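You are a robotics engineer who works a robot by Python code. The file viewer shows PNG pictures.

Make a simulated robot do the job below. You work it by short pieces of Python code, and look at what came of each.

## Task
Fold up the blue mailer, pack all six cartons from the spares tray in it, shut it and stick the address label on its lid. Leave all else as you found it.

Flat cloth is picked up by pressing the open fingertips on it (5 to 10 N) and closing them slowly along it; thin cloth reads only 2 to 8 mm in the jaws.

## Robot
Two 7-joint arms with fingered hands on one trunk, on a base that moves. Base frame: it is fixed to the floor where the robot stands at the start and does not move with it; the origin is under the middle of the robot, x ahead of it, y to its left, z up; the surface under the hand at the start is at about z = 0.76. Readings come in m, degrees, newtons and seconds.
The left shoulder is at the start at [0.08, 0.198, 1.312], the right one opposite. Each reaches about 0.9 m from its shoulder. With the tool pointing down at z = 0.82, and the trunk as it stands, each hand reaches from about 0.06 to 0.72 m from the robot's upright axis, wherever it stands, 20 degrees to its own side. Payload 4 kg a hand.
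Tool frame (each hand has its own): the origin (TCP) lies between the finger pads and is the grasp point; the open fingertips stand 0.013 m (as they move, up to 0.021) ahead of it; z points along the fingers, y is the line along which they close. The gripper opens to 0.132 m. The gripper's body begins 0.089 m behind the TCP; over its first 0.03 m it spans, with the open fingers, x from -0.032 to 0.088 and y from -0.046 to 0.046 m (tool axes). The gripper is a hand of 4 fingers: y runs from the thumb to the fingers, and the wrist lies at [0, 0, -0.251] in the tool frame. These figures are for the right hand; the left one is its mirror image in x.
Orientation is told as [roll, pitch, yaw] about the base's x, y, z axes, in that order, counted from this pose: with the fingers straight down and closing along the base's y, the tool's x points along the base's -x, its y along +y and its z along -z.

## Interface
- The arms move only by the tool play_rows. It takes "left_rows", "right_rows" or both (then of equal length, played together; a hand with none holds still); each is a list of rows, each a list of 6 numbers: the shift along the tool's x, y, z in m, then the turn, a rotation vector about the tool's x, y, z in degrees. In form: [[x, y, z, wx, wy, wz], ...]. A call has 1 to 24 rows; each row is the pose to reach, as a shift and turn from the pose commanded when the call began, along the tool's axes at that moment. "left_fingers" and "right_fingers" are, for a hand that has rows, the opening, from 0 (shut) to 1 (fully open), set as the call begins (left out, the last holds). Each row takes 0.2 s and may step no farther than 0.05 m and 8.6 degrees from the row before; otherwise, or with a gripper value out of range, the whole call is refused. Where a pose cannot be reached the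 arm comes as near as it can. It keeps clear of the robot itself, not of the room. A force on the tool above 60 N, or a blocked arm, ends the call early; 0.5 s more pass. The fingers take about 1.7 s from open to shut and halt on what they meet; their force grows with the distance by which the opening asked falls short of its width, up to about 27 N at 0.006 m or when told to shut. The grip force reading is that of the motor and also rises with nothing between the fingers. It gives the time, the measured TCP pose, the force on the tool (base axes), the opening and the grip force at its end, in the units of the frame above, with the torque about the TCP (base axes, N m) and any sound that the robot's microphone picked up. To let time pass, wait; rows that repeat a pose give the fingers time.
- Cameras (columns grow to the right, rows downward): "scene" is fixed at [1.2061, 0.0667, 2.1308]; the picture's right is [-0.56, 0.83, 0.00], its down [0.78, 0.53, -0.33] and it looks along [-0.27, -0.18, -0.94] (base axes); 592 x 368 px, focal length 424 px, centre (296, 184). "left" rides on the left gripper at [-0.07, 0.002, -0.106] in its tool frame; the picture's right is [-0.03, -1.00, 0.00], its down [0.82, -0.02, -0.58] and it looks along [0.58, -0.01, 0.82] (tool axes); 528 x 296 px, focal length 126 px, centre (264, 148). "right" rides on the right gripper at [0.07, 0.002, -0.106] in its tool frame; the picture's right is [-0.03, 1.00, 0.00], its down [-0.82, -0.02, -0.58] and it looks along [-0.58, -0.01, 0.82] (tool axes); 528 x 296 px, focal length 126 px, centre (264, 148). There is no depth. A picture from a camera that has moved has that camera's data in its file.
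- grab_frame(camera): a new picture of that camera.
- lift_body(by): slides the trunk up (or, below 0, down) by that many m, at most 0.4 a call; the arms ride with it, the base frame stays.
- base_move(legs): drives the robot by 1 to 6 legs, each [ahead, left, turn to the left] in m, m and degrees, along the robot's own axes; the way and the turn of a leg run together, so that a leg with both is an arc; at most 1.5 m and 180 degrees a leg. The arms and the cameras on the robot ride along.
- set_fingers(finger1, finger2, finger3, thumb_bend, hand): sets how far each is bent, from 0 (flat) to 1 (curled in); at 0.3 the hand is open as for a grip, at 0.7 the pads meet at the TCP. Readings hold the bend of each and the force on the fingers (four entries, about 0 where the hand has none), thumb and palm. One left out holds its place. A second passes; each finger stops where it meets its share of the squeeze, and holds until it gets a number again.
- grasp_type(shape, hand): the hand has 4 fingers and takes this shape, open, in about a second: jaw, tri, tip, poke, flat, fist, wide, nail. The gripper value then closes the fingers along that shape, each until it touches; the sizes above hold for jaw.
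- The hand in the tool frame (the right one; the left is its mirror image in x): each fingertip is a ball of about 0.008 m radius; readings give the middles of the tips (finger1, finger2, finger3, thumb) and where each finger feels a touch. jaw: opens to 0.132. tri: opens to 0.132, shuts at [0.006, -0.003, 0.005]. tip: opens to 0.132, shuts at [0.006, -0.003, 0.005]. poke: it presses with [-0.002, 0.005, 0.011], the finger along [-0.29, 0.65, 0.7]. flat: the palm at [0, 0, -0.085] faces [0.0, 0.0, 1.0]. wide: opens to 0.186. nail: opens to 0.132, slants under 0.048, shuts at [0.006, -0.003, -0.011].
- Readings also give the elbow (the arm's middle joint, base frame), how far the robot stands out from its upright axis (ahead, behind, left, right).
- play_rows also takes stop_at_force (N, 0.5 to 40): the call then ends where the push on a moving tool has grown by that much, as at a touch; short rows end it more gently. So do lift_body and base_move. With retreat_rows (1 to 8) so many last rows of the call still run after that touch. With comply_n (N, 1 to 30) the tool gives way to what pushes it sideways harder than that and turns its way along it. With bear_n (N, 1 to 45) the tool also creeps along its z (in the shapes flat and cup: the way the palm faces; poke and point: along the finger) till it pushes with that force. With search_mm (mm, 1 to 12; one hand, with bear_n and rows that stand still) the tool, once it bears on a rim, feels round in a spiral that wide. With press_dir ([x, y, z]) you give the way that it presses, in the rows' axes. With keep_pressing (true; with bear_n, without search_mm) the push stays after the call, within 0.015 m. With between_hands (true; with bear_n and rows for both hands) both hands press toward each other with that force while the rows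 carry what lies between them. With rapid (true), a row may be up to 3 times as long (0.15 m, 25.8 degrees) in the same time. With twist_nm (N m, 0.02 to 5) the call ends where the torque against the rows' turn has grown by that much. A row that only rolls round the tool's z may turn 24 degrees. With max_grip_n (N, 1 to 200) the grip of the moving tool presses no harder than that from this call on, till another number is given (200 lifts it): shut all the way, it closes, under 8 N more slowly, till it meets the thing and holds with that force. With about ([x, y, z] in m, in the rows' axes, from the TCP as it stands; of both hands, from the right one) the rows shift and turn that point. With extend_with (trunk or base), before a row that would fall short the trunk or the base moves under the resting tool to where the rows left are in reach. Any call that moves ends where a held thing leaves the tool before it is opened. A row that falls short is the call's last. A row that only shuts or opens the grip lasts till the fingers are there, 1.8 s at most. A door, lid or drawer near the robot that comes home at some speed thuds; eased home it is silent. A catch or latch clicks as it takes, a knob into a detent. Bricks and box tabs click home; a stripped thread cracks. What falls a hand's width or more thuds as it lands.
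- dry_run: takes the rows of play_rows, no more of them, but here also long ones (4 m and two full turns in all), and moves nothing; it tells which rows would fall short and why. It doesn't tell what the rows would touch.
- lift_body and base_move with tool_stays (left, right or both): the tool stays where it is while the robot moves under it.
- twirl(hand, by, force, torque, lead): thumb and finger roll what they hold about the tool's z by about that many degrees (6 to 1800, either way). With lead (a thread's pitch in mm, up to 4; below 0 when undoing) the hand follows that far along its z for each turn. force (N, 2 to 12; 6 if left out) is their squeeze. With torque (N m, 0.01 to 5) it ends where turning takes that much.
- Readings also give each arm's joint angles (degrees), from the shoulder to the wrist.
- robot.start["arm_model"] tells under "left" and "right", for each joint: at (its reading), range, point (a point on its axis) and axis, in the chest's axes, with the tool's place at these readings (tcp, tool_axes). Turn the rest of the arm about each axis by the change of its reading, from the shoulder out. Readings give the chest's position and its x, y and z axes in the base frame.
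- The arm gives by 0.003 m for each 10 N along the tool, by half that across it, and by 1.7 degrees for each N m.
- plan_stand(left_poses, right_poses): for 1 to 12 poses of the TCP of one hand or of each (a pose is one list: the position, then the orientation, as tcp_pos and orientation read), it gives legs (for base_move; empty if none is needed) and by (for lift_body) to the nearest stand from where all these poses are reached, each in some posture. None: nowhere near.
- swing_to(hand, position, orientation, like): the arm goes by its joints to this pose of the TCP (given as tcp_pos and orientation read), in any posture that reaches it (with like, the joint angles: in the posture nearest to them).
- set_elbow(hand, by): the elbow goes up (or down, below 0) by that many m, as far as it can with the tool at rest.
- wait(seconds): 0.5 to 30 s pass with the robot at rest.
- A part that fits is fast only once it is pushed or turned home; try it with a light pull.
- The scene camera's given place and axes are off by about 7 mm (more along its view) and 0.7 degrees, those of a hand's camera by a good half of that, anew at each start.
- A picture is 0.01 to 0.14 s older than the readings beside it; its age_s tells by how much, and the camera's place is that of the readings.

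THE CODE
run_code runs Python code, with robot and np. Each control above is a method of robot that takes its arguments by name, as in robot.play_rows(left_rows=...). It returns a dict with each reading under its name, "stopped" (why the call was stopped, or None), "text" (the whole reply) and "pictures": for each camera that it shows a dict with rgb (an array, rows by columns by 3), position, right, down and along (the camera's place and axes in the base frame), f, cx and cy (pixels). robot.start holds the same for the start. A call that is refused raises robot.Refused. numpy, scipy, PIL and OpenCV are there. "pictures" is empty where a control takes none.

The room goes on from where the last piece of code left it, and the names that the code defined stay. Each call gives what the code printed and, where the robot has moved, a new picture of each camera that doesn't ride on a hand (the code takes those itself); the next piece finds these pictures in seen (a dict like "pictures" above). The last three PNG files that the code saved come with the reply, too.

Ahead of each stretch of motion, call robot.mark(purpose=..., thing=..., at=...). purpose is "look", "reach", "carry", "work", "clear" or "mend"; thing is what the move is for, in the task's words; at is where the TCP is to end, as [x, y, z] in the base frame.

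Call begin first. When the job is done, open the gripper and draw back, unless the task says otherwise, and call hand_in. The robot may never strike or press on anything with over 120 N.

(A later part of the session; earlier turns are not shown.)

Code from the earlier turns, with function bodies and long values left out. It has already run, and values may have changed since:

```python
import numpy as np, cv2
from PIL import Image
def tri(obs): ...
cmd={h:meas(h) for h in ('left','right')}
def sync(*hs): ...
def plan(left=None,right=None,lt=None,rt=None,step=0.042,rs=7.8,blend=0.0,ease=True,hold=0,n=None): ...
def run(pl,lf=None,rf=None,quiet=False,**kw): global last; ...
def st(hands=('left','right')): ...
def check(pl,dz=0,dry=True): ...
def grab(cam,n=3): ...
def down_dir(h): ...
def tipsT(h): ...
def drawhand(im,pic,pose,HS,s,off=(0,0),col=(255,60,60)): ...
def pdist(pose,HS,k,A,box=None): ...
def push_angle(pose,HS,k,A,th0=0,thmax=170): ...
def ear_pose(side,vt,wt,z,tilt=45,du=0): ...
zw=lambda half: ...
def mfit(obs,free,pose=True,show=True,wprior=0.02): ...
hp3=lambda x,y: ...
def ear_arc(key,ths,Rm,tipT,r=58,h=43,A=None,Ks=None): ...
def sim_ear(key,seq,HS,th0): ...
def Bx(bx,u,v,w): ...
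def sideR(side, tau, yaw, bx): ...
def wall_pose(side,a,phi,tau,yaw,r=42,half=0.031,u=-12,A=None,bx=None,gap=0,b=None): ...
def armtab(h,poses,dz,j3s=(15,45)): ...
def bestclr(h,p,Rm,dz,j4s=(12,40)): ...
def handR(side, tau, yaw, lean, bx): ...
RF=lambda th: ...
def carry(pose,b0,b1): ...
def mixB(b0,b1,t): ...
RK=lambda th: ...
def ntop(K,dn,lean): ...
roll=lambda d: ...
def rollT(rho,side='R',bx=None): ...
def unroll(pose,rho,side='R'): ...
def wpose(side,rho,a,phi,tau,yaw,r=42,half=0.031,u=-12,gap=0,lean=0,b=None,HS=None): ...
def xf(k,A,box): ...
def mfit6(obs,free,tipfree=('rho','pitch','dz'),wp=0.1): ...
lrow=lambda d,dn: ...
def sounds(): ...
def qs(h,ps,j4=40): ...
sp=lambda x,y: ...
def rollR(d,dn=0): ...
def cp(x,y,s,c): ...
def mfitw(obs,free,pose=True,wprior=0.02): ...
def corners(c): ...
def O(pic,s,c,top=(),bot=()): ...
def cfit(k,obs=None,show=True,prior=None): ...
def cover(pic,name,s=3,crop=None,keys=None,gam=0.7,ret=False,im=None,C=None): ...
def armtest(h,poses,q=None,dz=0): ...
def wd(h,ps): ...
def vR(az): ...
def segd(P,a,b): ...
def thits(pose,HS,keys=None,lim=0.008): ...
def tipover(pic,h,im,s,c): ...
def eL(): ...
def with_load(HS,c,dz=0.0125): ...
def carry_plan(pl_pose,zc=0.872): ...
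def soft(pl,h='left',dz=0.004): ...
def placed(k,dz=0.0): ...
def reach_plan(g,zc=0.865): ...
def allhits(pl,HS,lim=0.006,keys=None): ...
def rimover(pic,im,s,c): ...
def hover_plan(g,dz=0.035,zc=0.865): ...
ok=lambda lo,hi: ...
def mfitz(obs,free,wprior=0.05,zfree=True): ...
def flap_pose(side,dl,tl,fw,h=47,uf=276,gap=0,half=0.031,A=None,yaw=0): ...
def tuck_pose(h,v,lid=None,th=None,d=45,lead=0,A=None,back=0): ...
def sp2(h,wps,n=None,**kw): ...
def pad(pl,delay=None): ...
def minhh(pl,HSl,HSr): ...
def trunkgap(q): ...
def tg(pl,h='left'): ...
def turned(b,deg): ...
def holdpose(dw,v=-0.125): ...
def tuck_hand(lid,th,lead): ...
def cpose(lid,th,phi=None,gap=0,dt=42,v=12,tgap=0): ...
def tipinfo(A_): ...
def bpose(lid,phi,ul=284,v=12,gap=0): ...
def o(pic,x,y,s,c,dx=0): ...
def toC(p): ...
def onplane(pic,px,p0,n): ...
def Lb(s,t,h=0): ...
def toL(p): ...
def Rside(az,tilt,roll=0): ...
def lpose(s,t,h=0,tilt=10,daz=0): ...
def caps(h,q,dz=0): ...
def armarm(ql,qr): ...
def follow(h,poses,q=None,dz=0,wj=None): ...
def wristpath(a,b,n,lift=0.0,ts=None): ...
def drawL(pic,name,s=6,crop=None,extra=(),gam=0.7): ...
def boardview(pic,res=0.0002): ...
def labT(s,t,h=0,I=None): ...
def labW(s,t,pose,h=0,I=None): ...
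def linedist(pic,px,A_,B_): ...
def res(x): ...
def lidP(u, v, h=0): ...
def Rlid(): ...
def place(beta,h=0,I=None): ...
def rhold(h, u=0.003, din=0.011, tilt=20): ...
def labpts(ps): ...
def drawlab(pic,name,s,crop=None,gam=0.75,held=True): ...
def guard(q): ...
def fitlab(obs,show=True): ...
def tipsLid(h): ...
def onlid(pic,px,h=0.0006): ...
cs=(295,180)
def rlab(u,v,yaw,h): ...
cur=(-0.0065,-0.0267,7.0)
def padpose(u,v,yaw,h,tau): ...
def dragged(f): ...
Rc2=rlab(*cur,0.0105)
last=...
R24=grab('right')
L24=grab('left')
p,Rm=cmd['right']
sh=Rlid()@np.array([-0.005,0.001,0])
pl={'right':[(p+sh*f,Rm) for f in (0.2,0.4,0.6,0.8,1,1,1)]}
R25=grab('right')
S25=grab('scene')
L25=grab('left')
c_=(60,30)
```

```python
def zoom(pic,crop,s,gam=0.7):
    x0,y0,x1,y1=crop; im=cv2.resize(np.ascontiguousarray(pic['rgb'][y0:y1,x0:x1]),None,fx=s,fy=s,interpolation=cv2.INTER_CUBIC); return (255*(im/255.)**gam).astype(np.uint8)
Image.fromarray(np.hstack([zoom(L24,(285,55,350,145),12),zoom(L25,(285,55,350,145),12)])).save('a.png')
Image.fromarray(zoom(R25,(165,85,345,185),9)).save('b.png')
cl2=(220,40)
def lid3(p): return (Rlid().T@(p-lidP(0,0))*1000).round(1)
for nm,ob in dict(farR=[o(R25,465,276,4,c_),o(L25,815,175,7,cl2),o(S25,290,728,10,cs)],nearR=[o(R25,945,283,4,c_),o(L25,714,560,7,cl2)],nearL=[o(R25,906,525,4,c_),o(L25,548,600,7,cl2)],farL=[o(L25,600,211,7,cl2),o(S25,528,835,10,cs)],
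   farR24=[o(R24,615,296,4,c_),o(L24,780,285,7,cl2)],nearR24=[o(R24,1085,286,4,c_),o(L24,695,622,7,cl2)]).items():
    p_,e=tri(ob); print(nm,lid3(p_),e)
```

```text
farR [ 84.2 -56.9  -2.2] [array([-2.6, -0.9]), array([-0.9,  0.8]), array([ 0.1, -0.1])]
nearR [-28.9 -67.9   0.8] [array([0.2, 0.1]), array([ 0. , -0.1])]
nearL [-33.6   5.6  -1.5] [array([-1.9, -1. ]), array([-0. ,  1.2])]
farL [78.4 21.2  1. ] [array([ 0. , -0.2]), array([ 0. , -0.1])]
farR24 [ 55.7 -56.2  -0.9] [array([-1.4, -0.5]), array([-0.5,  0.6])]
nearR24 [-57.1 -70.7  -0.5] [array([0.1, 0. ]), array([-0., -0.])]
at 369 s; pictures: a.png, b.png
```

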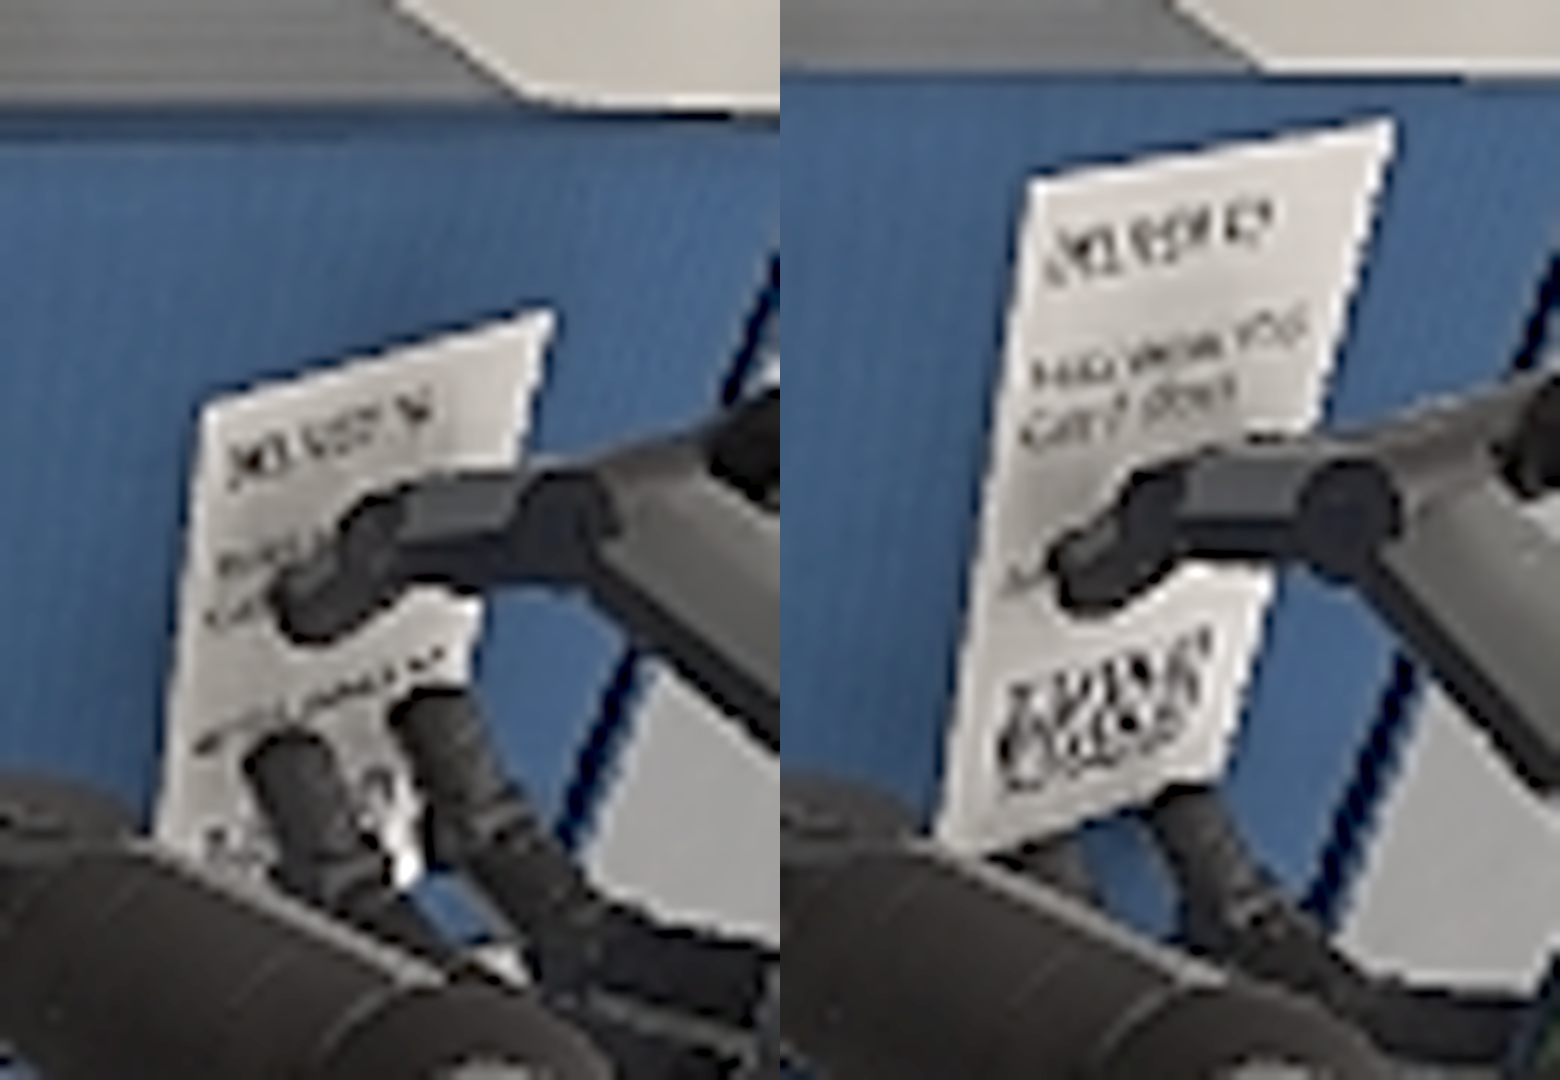

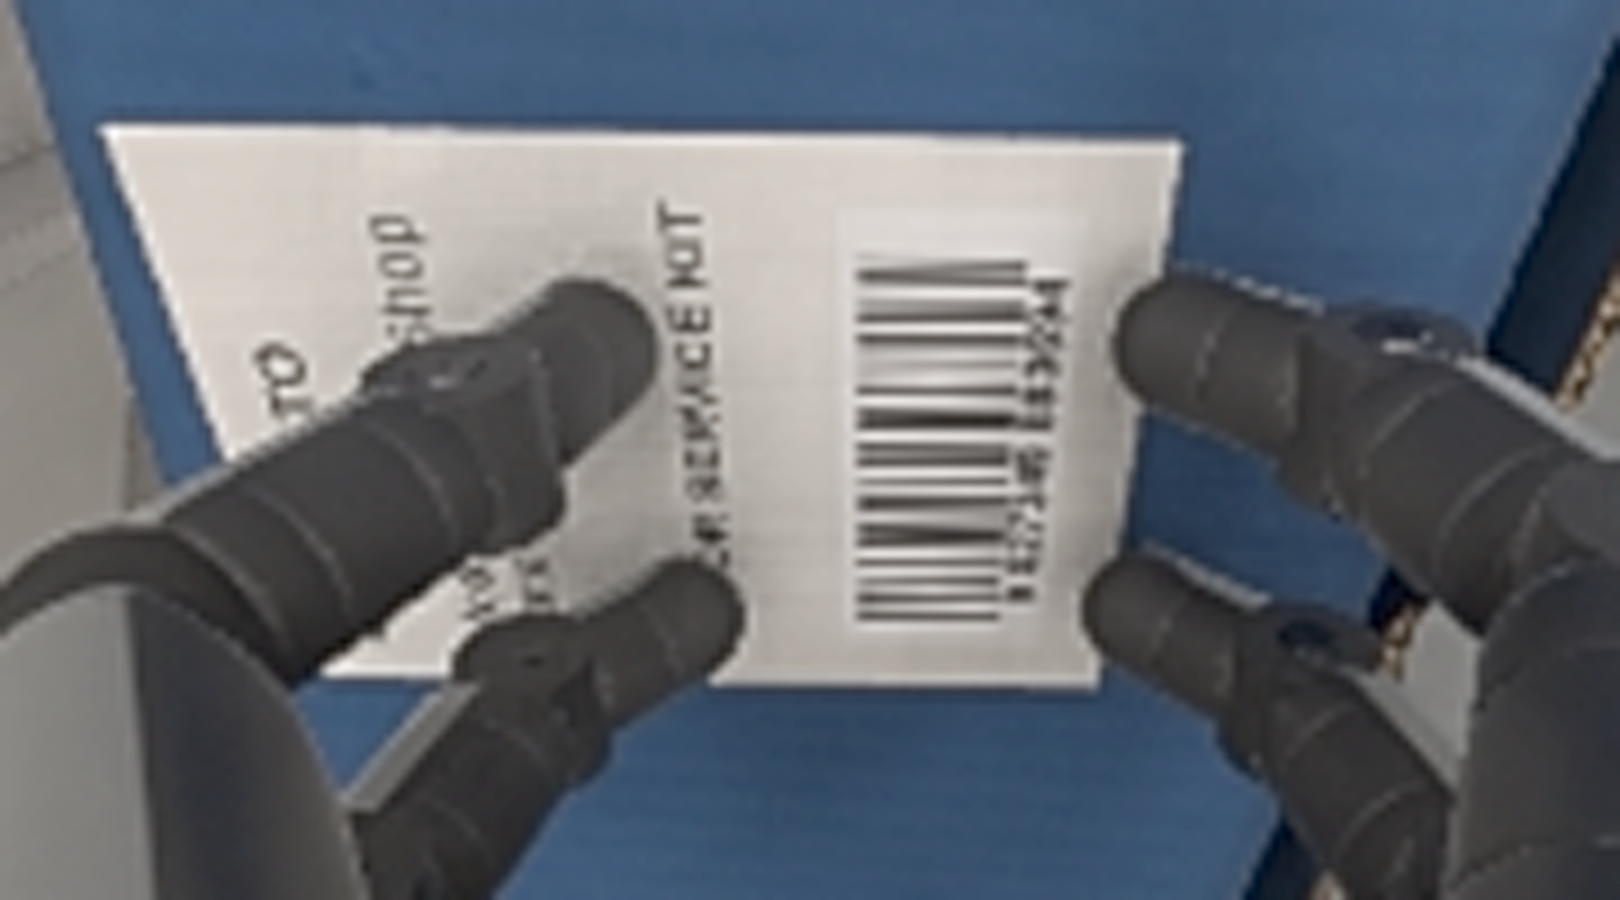

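```python
p,Rm=cmd['right']
pl={'right':[(p+[0,0,z],Rm) for z in (0.002,0.004,0.005,0.005)]}
robot.mark(purpose='mend',thing='address label',at=list(pl['right'][-1][0]))
run(pl); print(tipsLid('right'),sounds(),last.get('right_touch'))
S26=grab('scene'); L26=grab('left'); R26=grab('right')
drawlab(S26,'s.png',10,(295,180,420,295),held=False); drawlab(L26,'l.png',7,(220,40,400,190),held=False); drawlab(R26,'r.png',4,(60,30,400,260),held=False)
```

```text
t 370.0 stopped: stopped in row 3 (right hand): the held thing left the tool; the commanded pose is now the measured one | chest z 1.3822 |  []
  right B [-0.0057 -0.0255  0.0883] err mm [0. 0. 0.] 0.0deg F_B [ 1.1 -0.1  2.7] open 0.075 gf 0.2 ff [0.7, 1.0, 1.1, 0.0, 0.0, 0.0] q [-27.3, 14.1, 39.9, 33.8, 32.1, -103.6, -143.6]
  board clearance 0.069
[[-51.4, -49.3, 7.6], [-55.1, -13.5, 7.3], [39.1, -2.1, 7.4], [39.7, -38.9, 7.5]] [] [[0.0181, 0.0499, 0.0144], [-0.0189, 0.0499, 0.014], [-0.018, -0.0493, 0.0135], None]
at 370 s; pictures: scene, s.png, l.png, r.png
```

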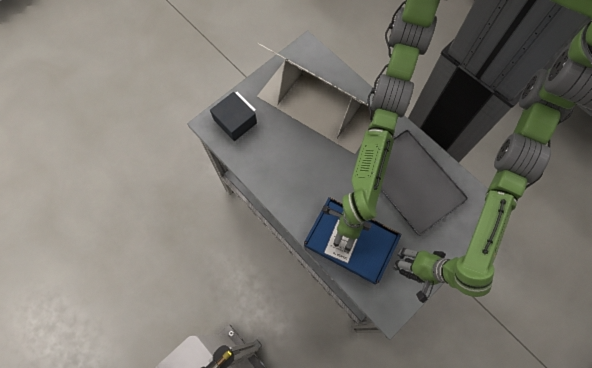

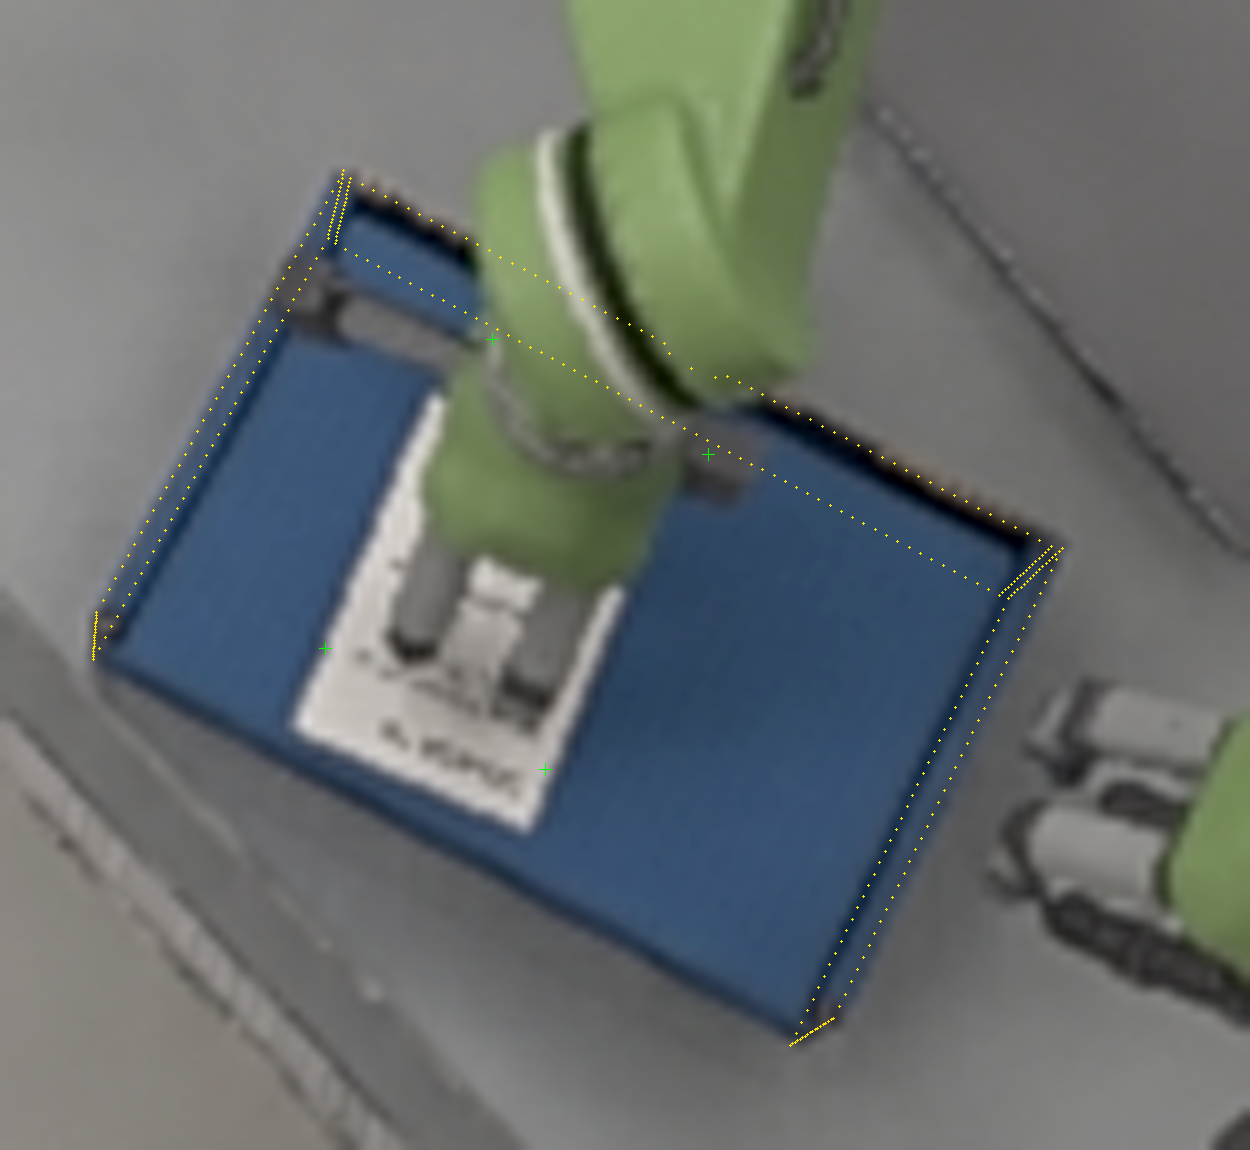

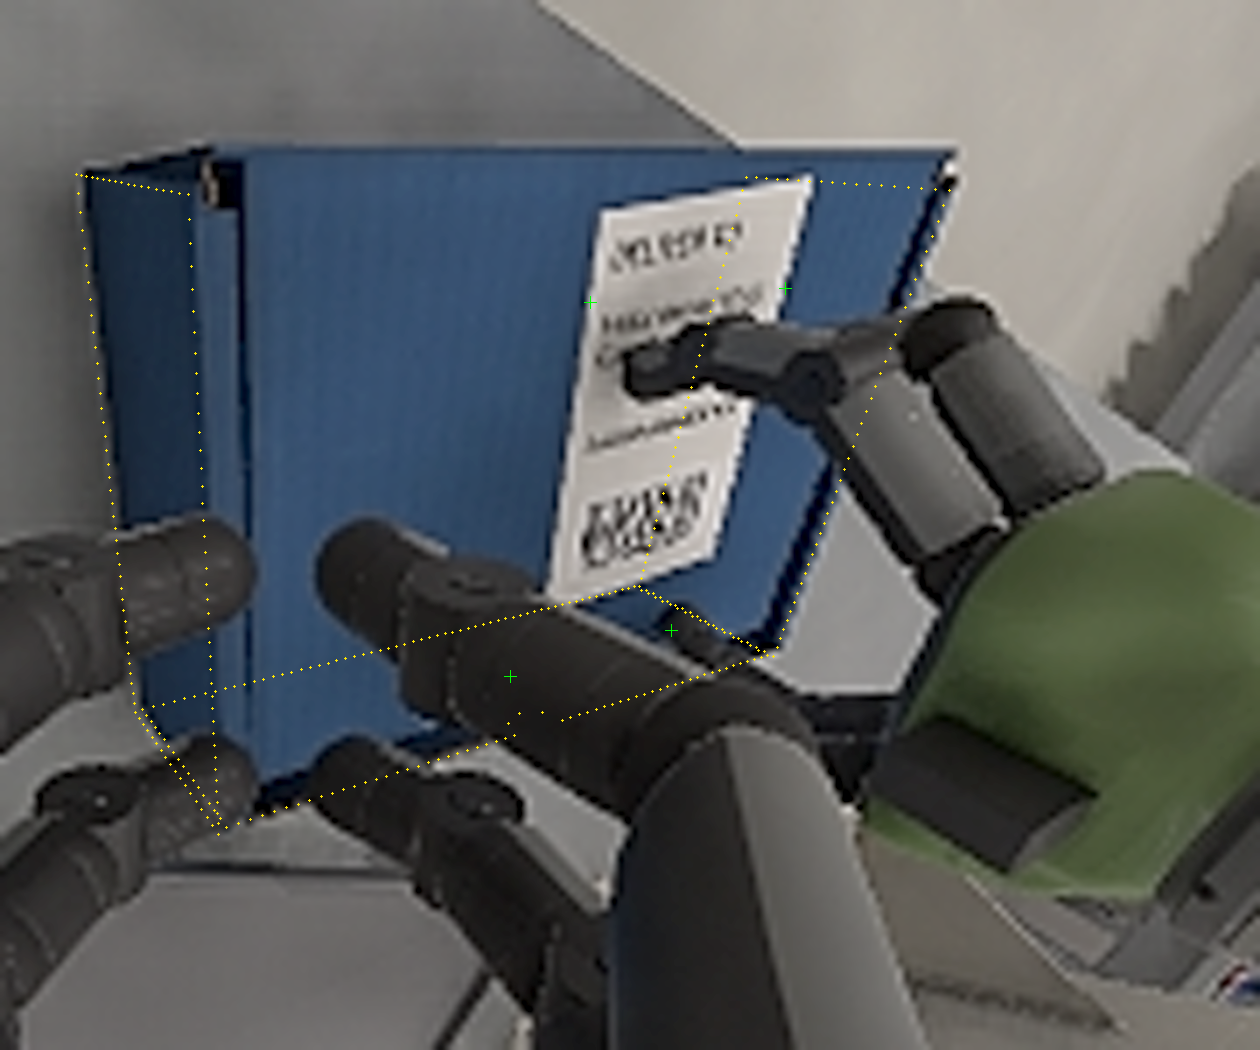

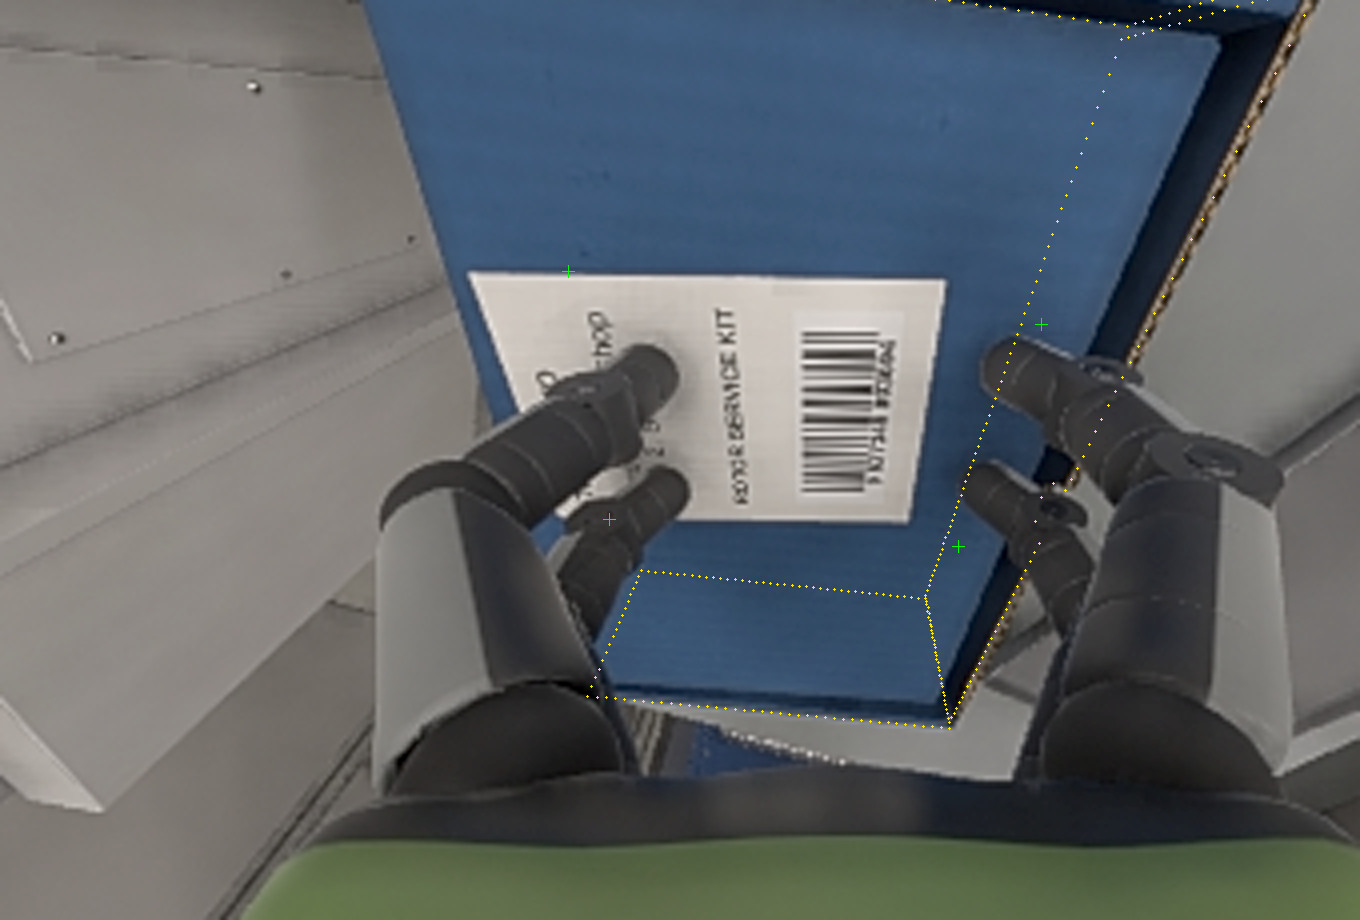

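```python
Rp2=padpose(0.030,-0.0245,5.0,0.0095,0)
p,Rm=cmd['right']
pl={'right':[(p+[0,0,0.008],Rm),(p+[0,0,0.014],Rm)]}
robot.mark(purpose='mend',thing='mailer lid',at=list(Rp2[0]))
run(pl,quiet=True); print(last['stopped'],last['right_finger forces'],tipsLid('right'))
pl=plan(right=[(Rp2[0]+[0,0,0.010],Rp2[1]),Rp2],blend=0.005,n=5)
run(pl,rf=1.0); print(tipsLid('right'))
S27=grab('scene'); L27=grab('left'); R27=grab('right')
drawlab(L27,'l.png',7,(220,40,400,190),held=False); drawlab(R27,'r.png',4,(60,30,400,260),held=False)
```

```text
None [0.1, 0.1, 0.1, 0.0, 0.0, 0.0] [[-50.8, -49.6, 20.5], [-53.3, -13.8, 20.9], [33.8, -2.6, 20.1], [38.1, -39.7, 20.2]]
t 372.3 stopped: None | chest z 1.3823 |  []
  right B [-0.0461 -0.0327  0.0868] err mm [-2.3 -1.8 -2.1] 0.2deg F_B [ 0.4  0.6 -0.3] open 0.1295 gf 0.1 ff [0.0, 0.1, 0.0, 0.0, 0.1, 0.1] q [-27.5, 1.4, 48.3, 41.0, 33.6, -107.1, -139.6]
  board clearance 0.054
[[-117.6, -56.7, 7.0], [-121.4, -21.5, 6.3], [26.5, -8.5, 7.7], [29.5, -45.5, 7.3]]
at 372 s; pictures: scene, l.png, r.png
```

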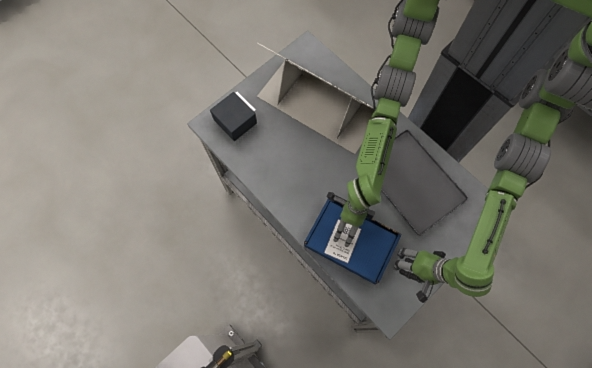

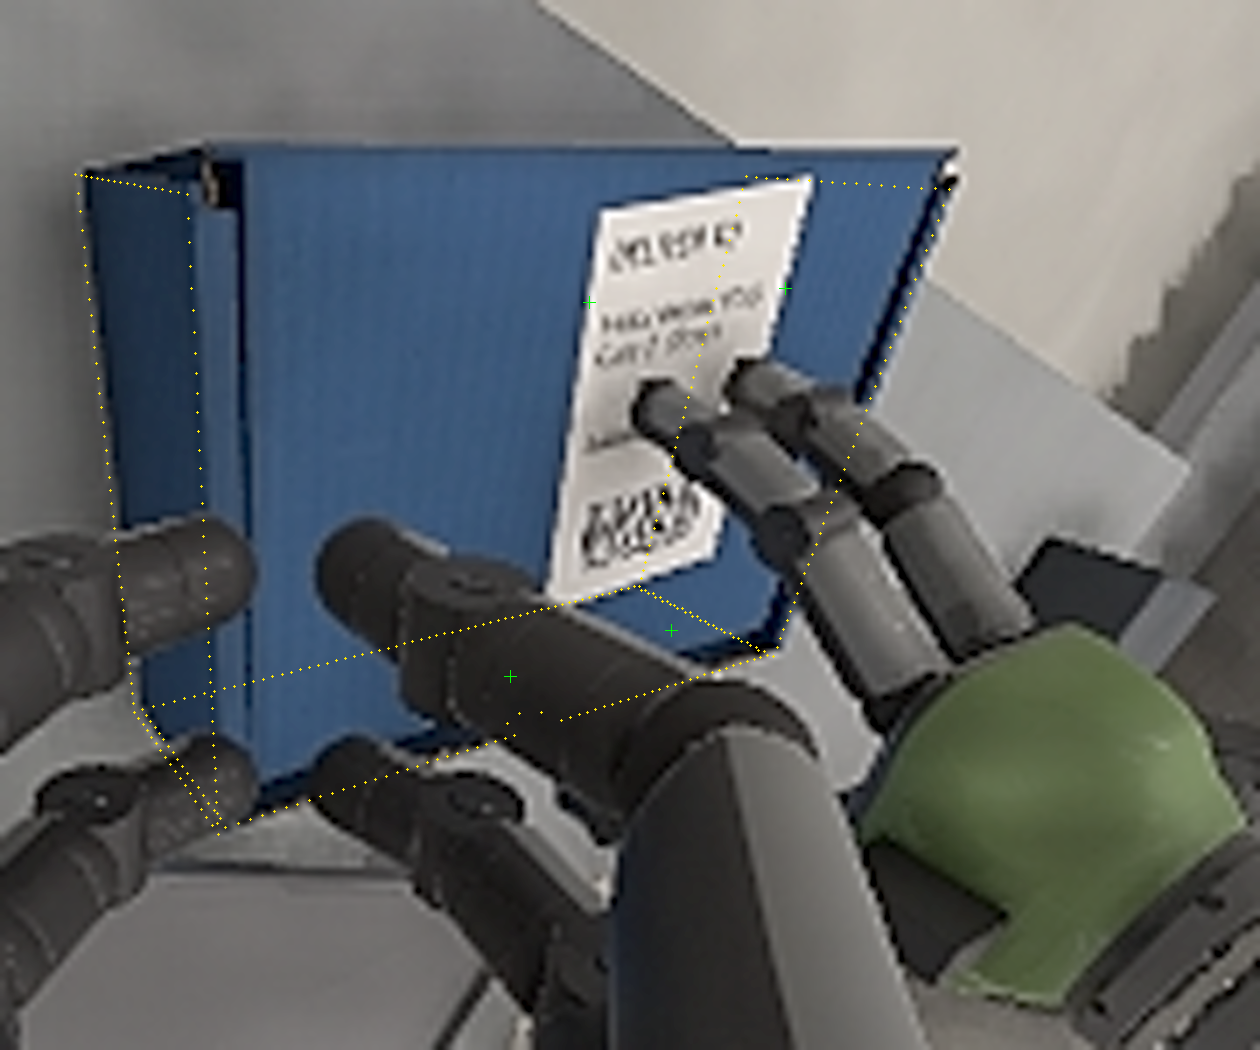

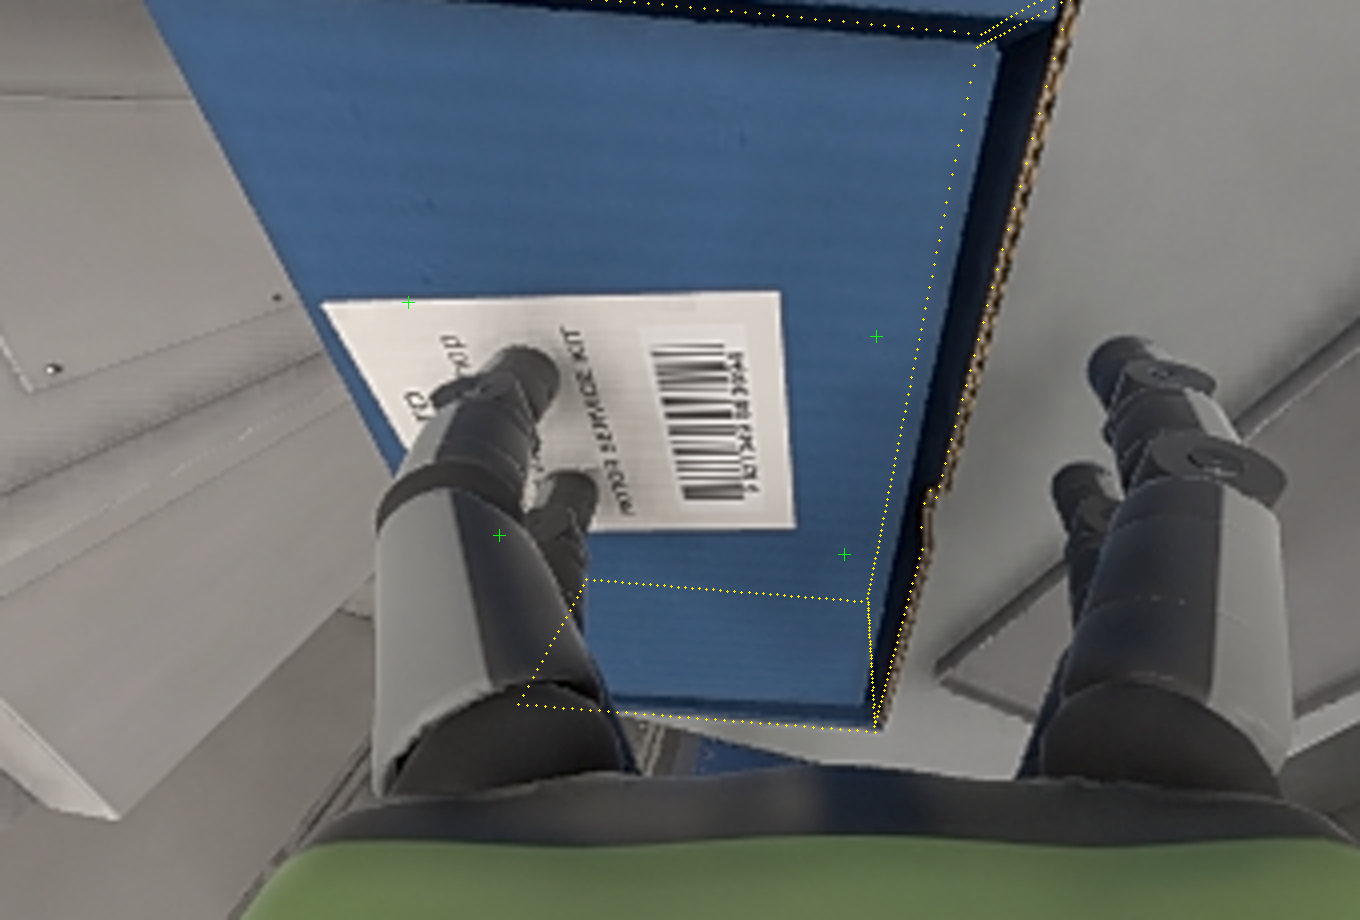

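```python
p,Rm=cmd['right']; fwd_=Rlid()@np.array([-1.,0,0])
pl={'right':[(p+fwd_*d,Rm) for d in (0,0,0,0,0.002,0.004,0.006,0.008,0.010,0.011,0.011)]}
robot.mark(purpose='mend',thing='mailer lid',at=list(pl['right'][-1][0]))
run(pl,bear_n=5)
print(tipsLid('right'),sounds(),last.get('right_touch'),last.get('right_mean force'))
S28=grab('scene'); L28=grab('left'); R28=grab('right')
drawlab(S28,'s.png',10,(295,180,420,295),held=False); drawlab(L28,'l.png',7,(220,40,400,190),held=False); drawlab(R28,'r.png',4,(60,30,400,260),held=False)
```

```text
t 375.0 stopped: None | chest z 1.3823 |  []
  right B [-0.0542 -0.0317  0.0829] err mm [0. 0. 0.] 0.0deg F_B [ 2.4 -0.9  5.5] open 0.132 gf 0.0 ff [0.0, 0.1, 2.8, 0.0, 2.7, 0.0] q [-27.8, -1.6, 49.1, 43.3, 32.9, -105.9, -139.7]
  board clearance 0.046
[[-125.7, -55.8, 2.0], [-129.5, -20.6, 1.3], [18.6, -7.2, 4.5], [20.9, -43.0, 5.0]] [] [None, None, [-0.0181, -0.075, 0.0121], [0.018, -0.0738, 0.0119]] None
at 375 s; pictures: scene, s.png, l.png, r.png
```

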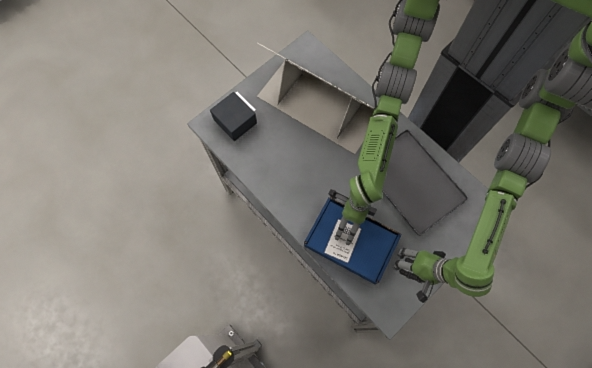

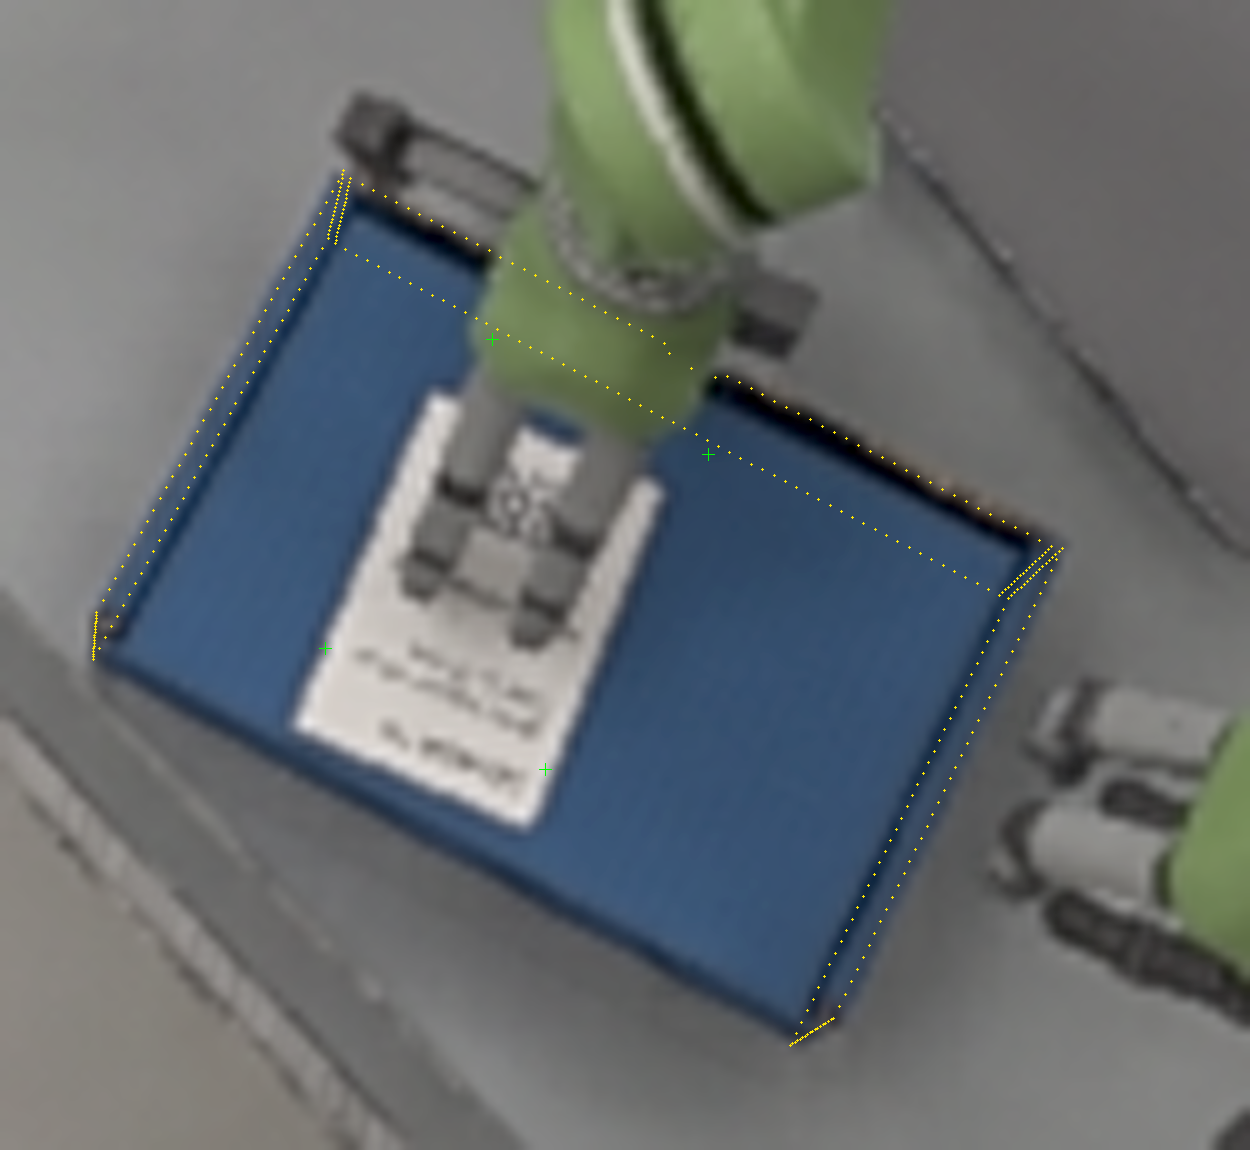

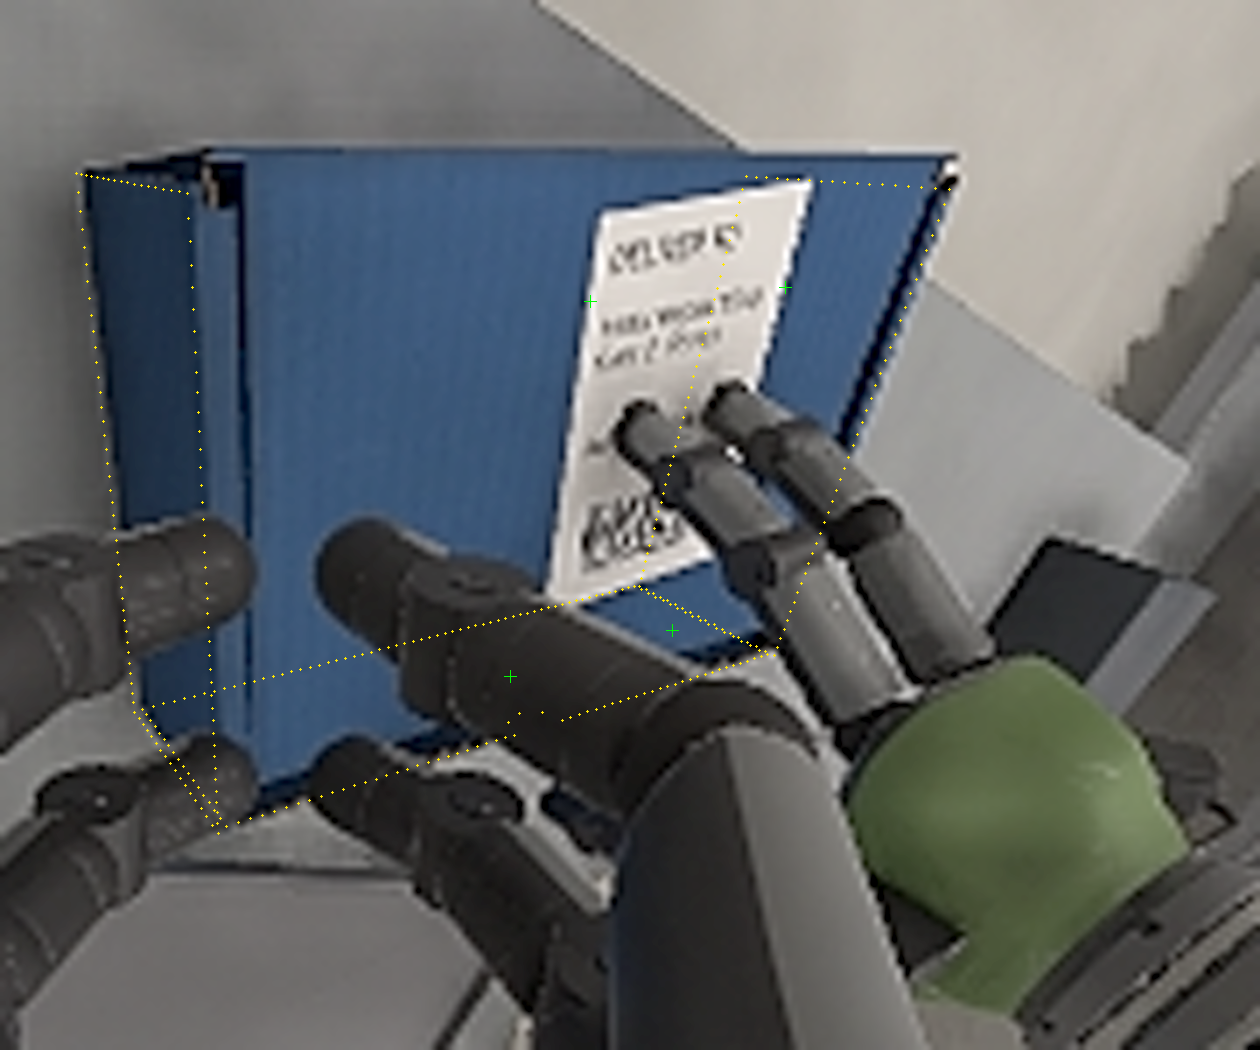

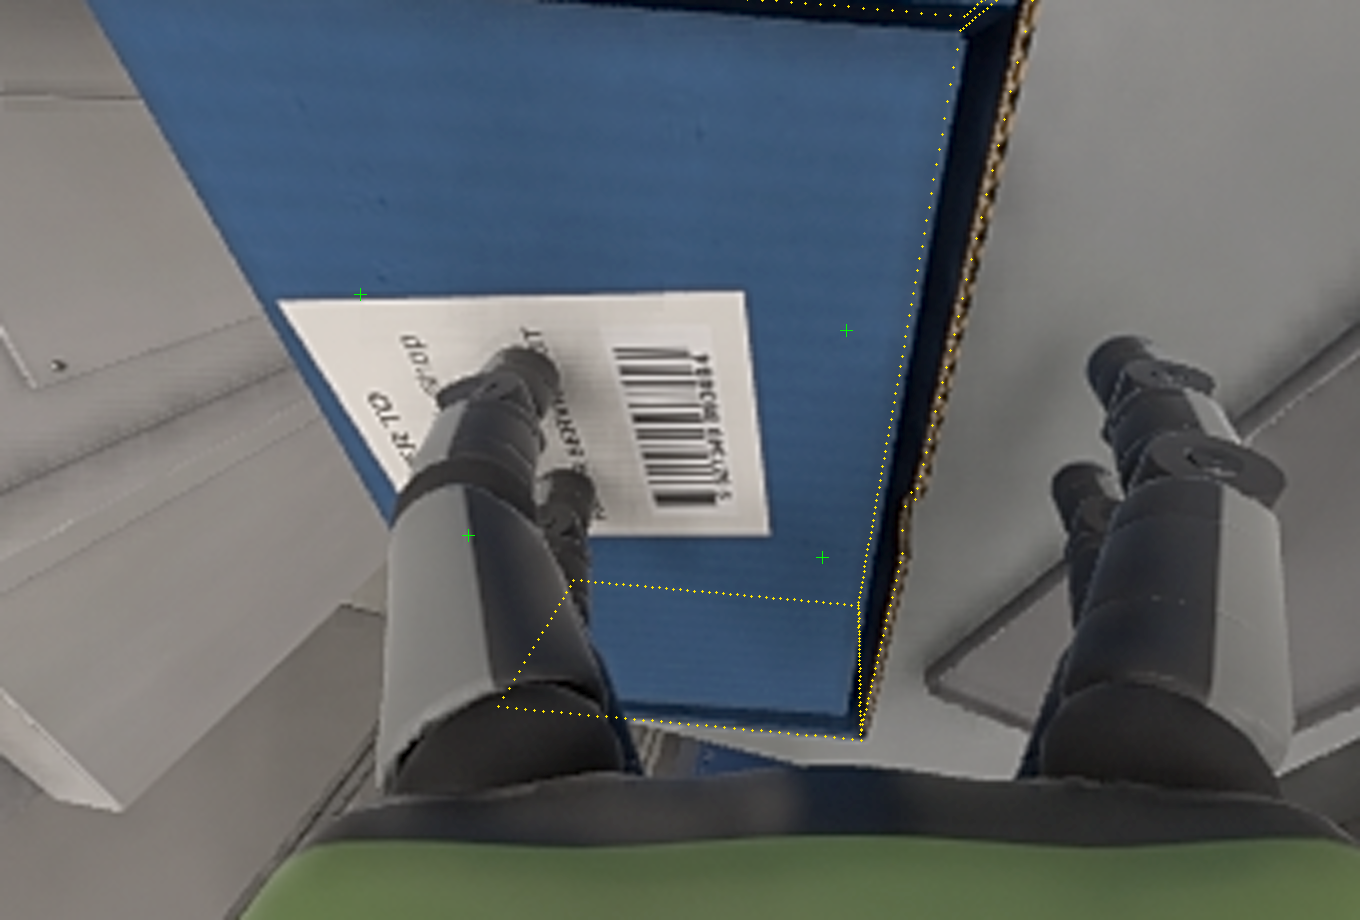

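```python
robot.mark(purpose='work',thing='address label',at=list(cmd['right'][0]-[0,0,0.002]))
last=robot.play_rows(right_rows=[[0]*6]*9,bear_n=13,press_dir=down_dir('right')); sync('right'); st(('right',))
print(tipsLid('right'),sounds(),last.get('right_touch'),last.get('right_mean force'))
S29=grab('scene'); L29=grab('left'); R29=grab('right')
drawlab(L29,'l.png',7,(220,40,400,190),held=False); drawlab(R29,'r.png',4,(60,30,400,260),held=False)
```

```text
t 377.1 stopped: None | chest z 1.3825 |  []
  right B [-0.0536 -0.0327  0.0807] err mm [0. 0. 0.] 0.0deg F_B [-2.2 -0.2 12.3] open 0.1311 gf 0.0 ff [0.1, 0.0, 6.5, 0.1, 5.5, 0.0] q [-27.9, -2.4, 48.7, 44.3, 31.9, -104.3, -140.5]
  board clearance 0.042
[[-125.1, -56.7, -1.7], [-128.8, -21.4, -2.3], [19.1, -8.2, 4.6], [21.4, -44.2, 4.2]] [] [None, None, [-0.0188, -0.075, 0.0108], [0.0186, -0.0756, 0.0108]] [-0.5, -0.26, 11.12]
at 377 s; pictures: scene, l.png, r.png
```

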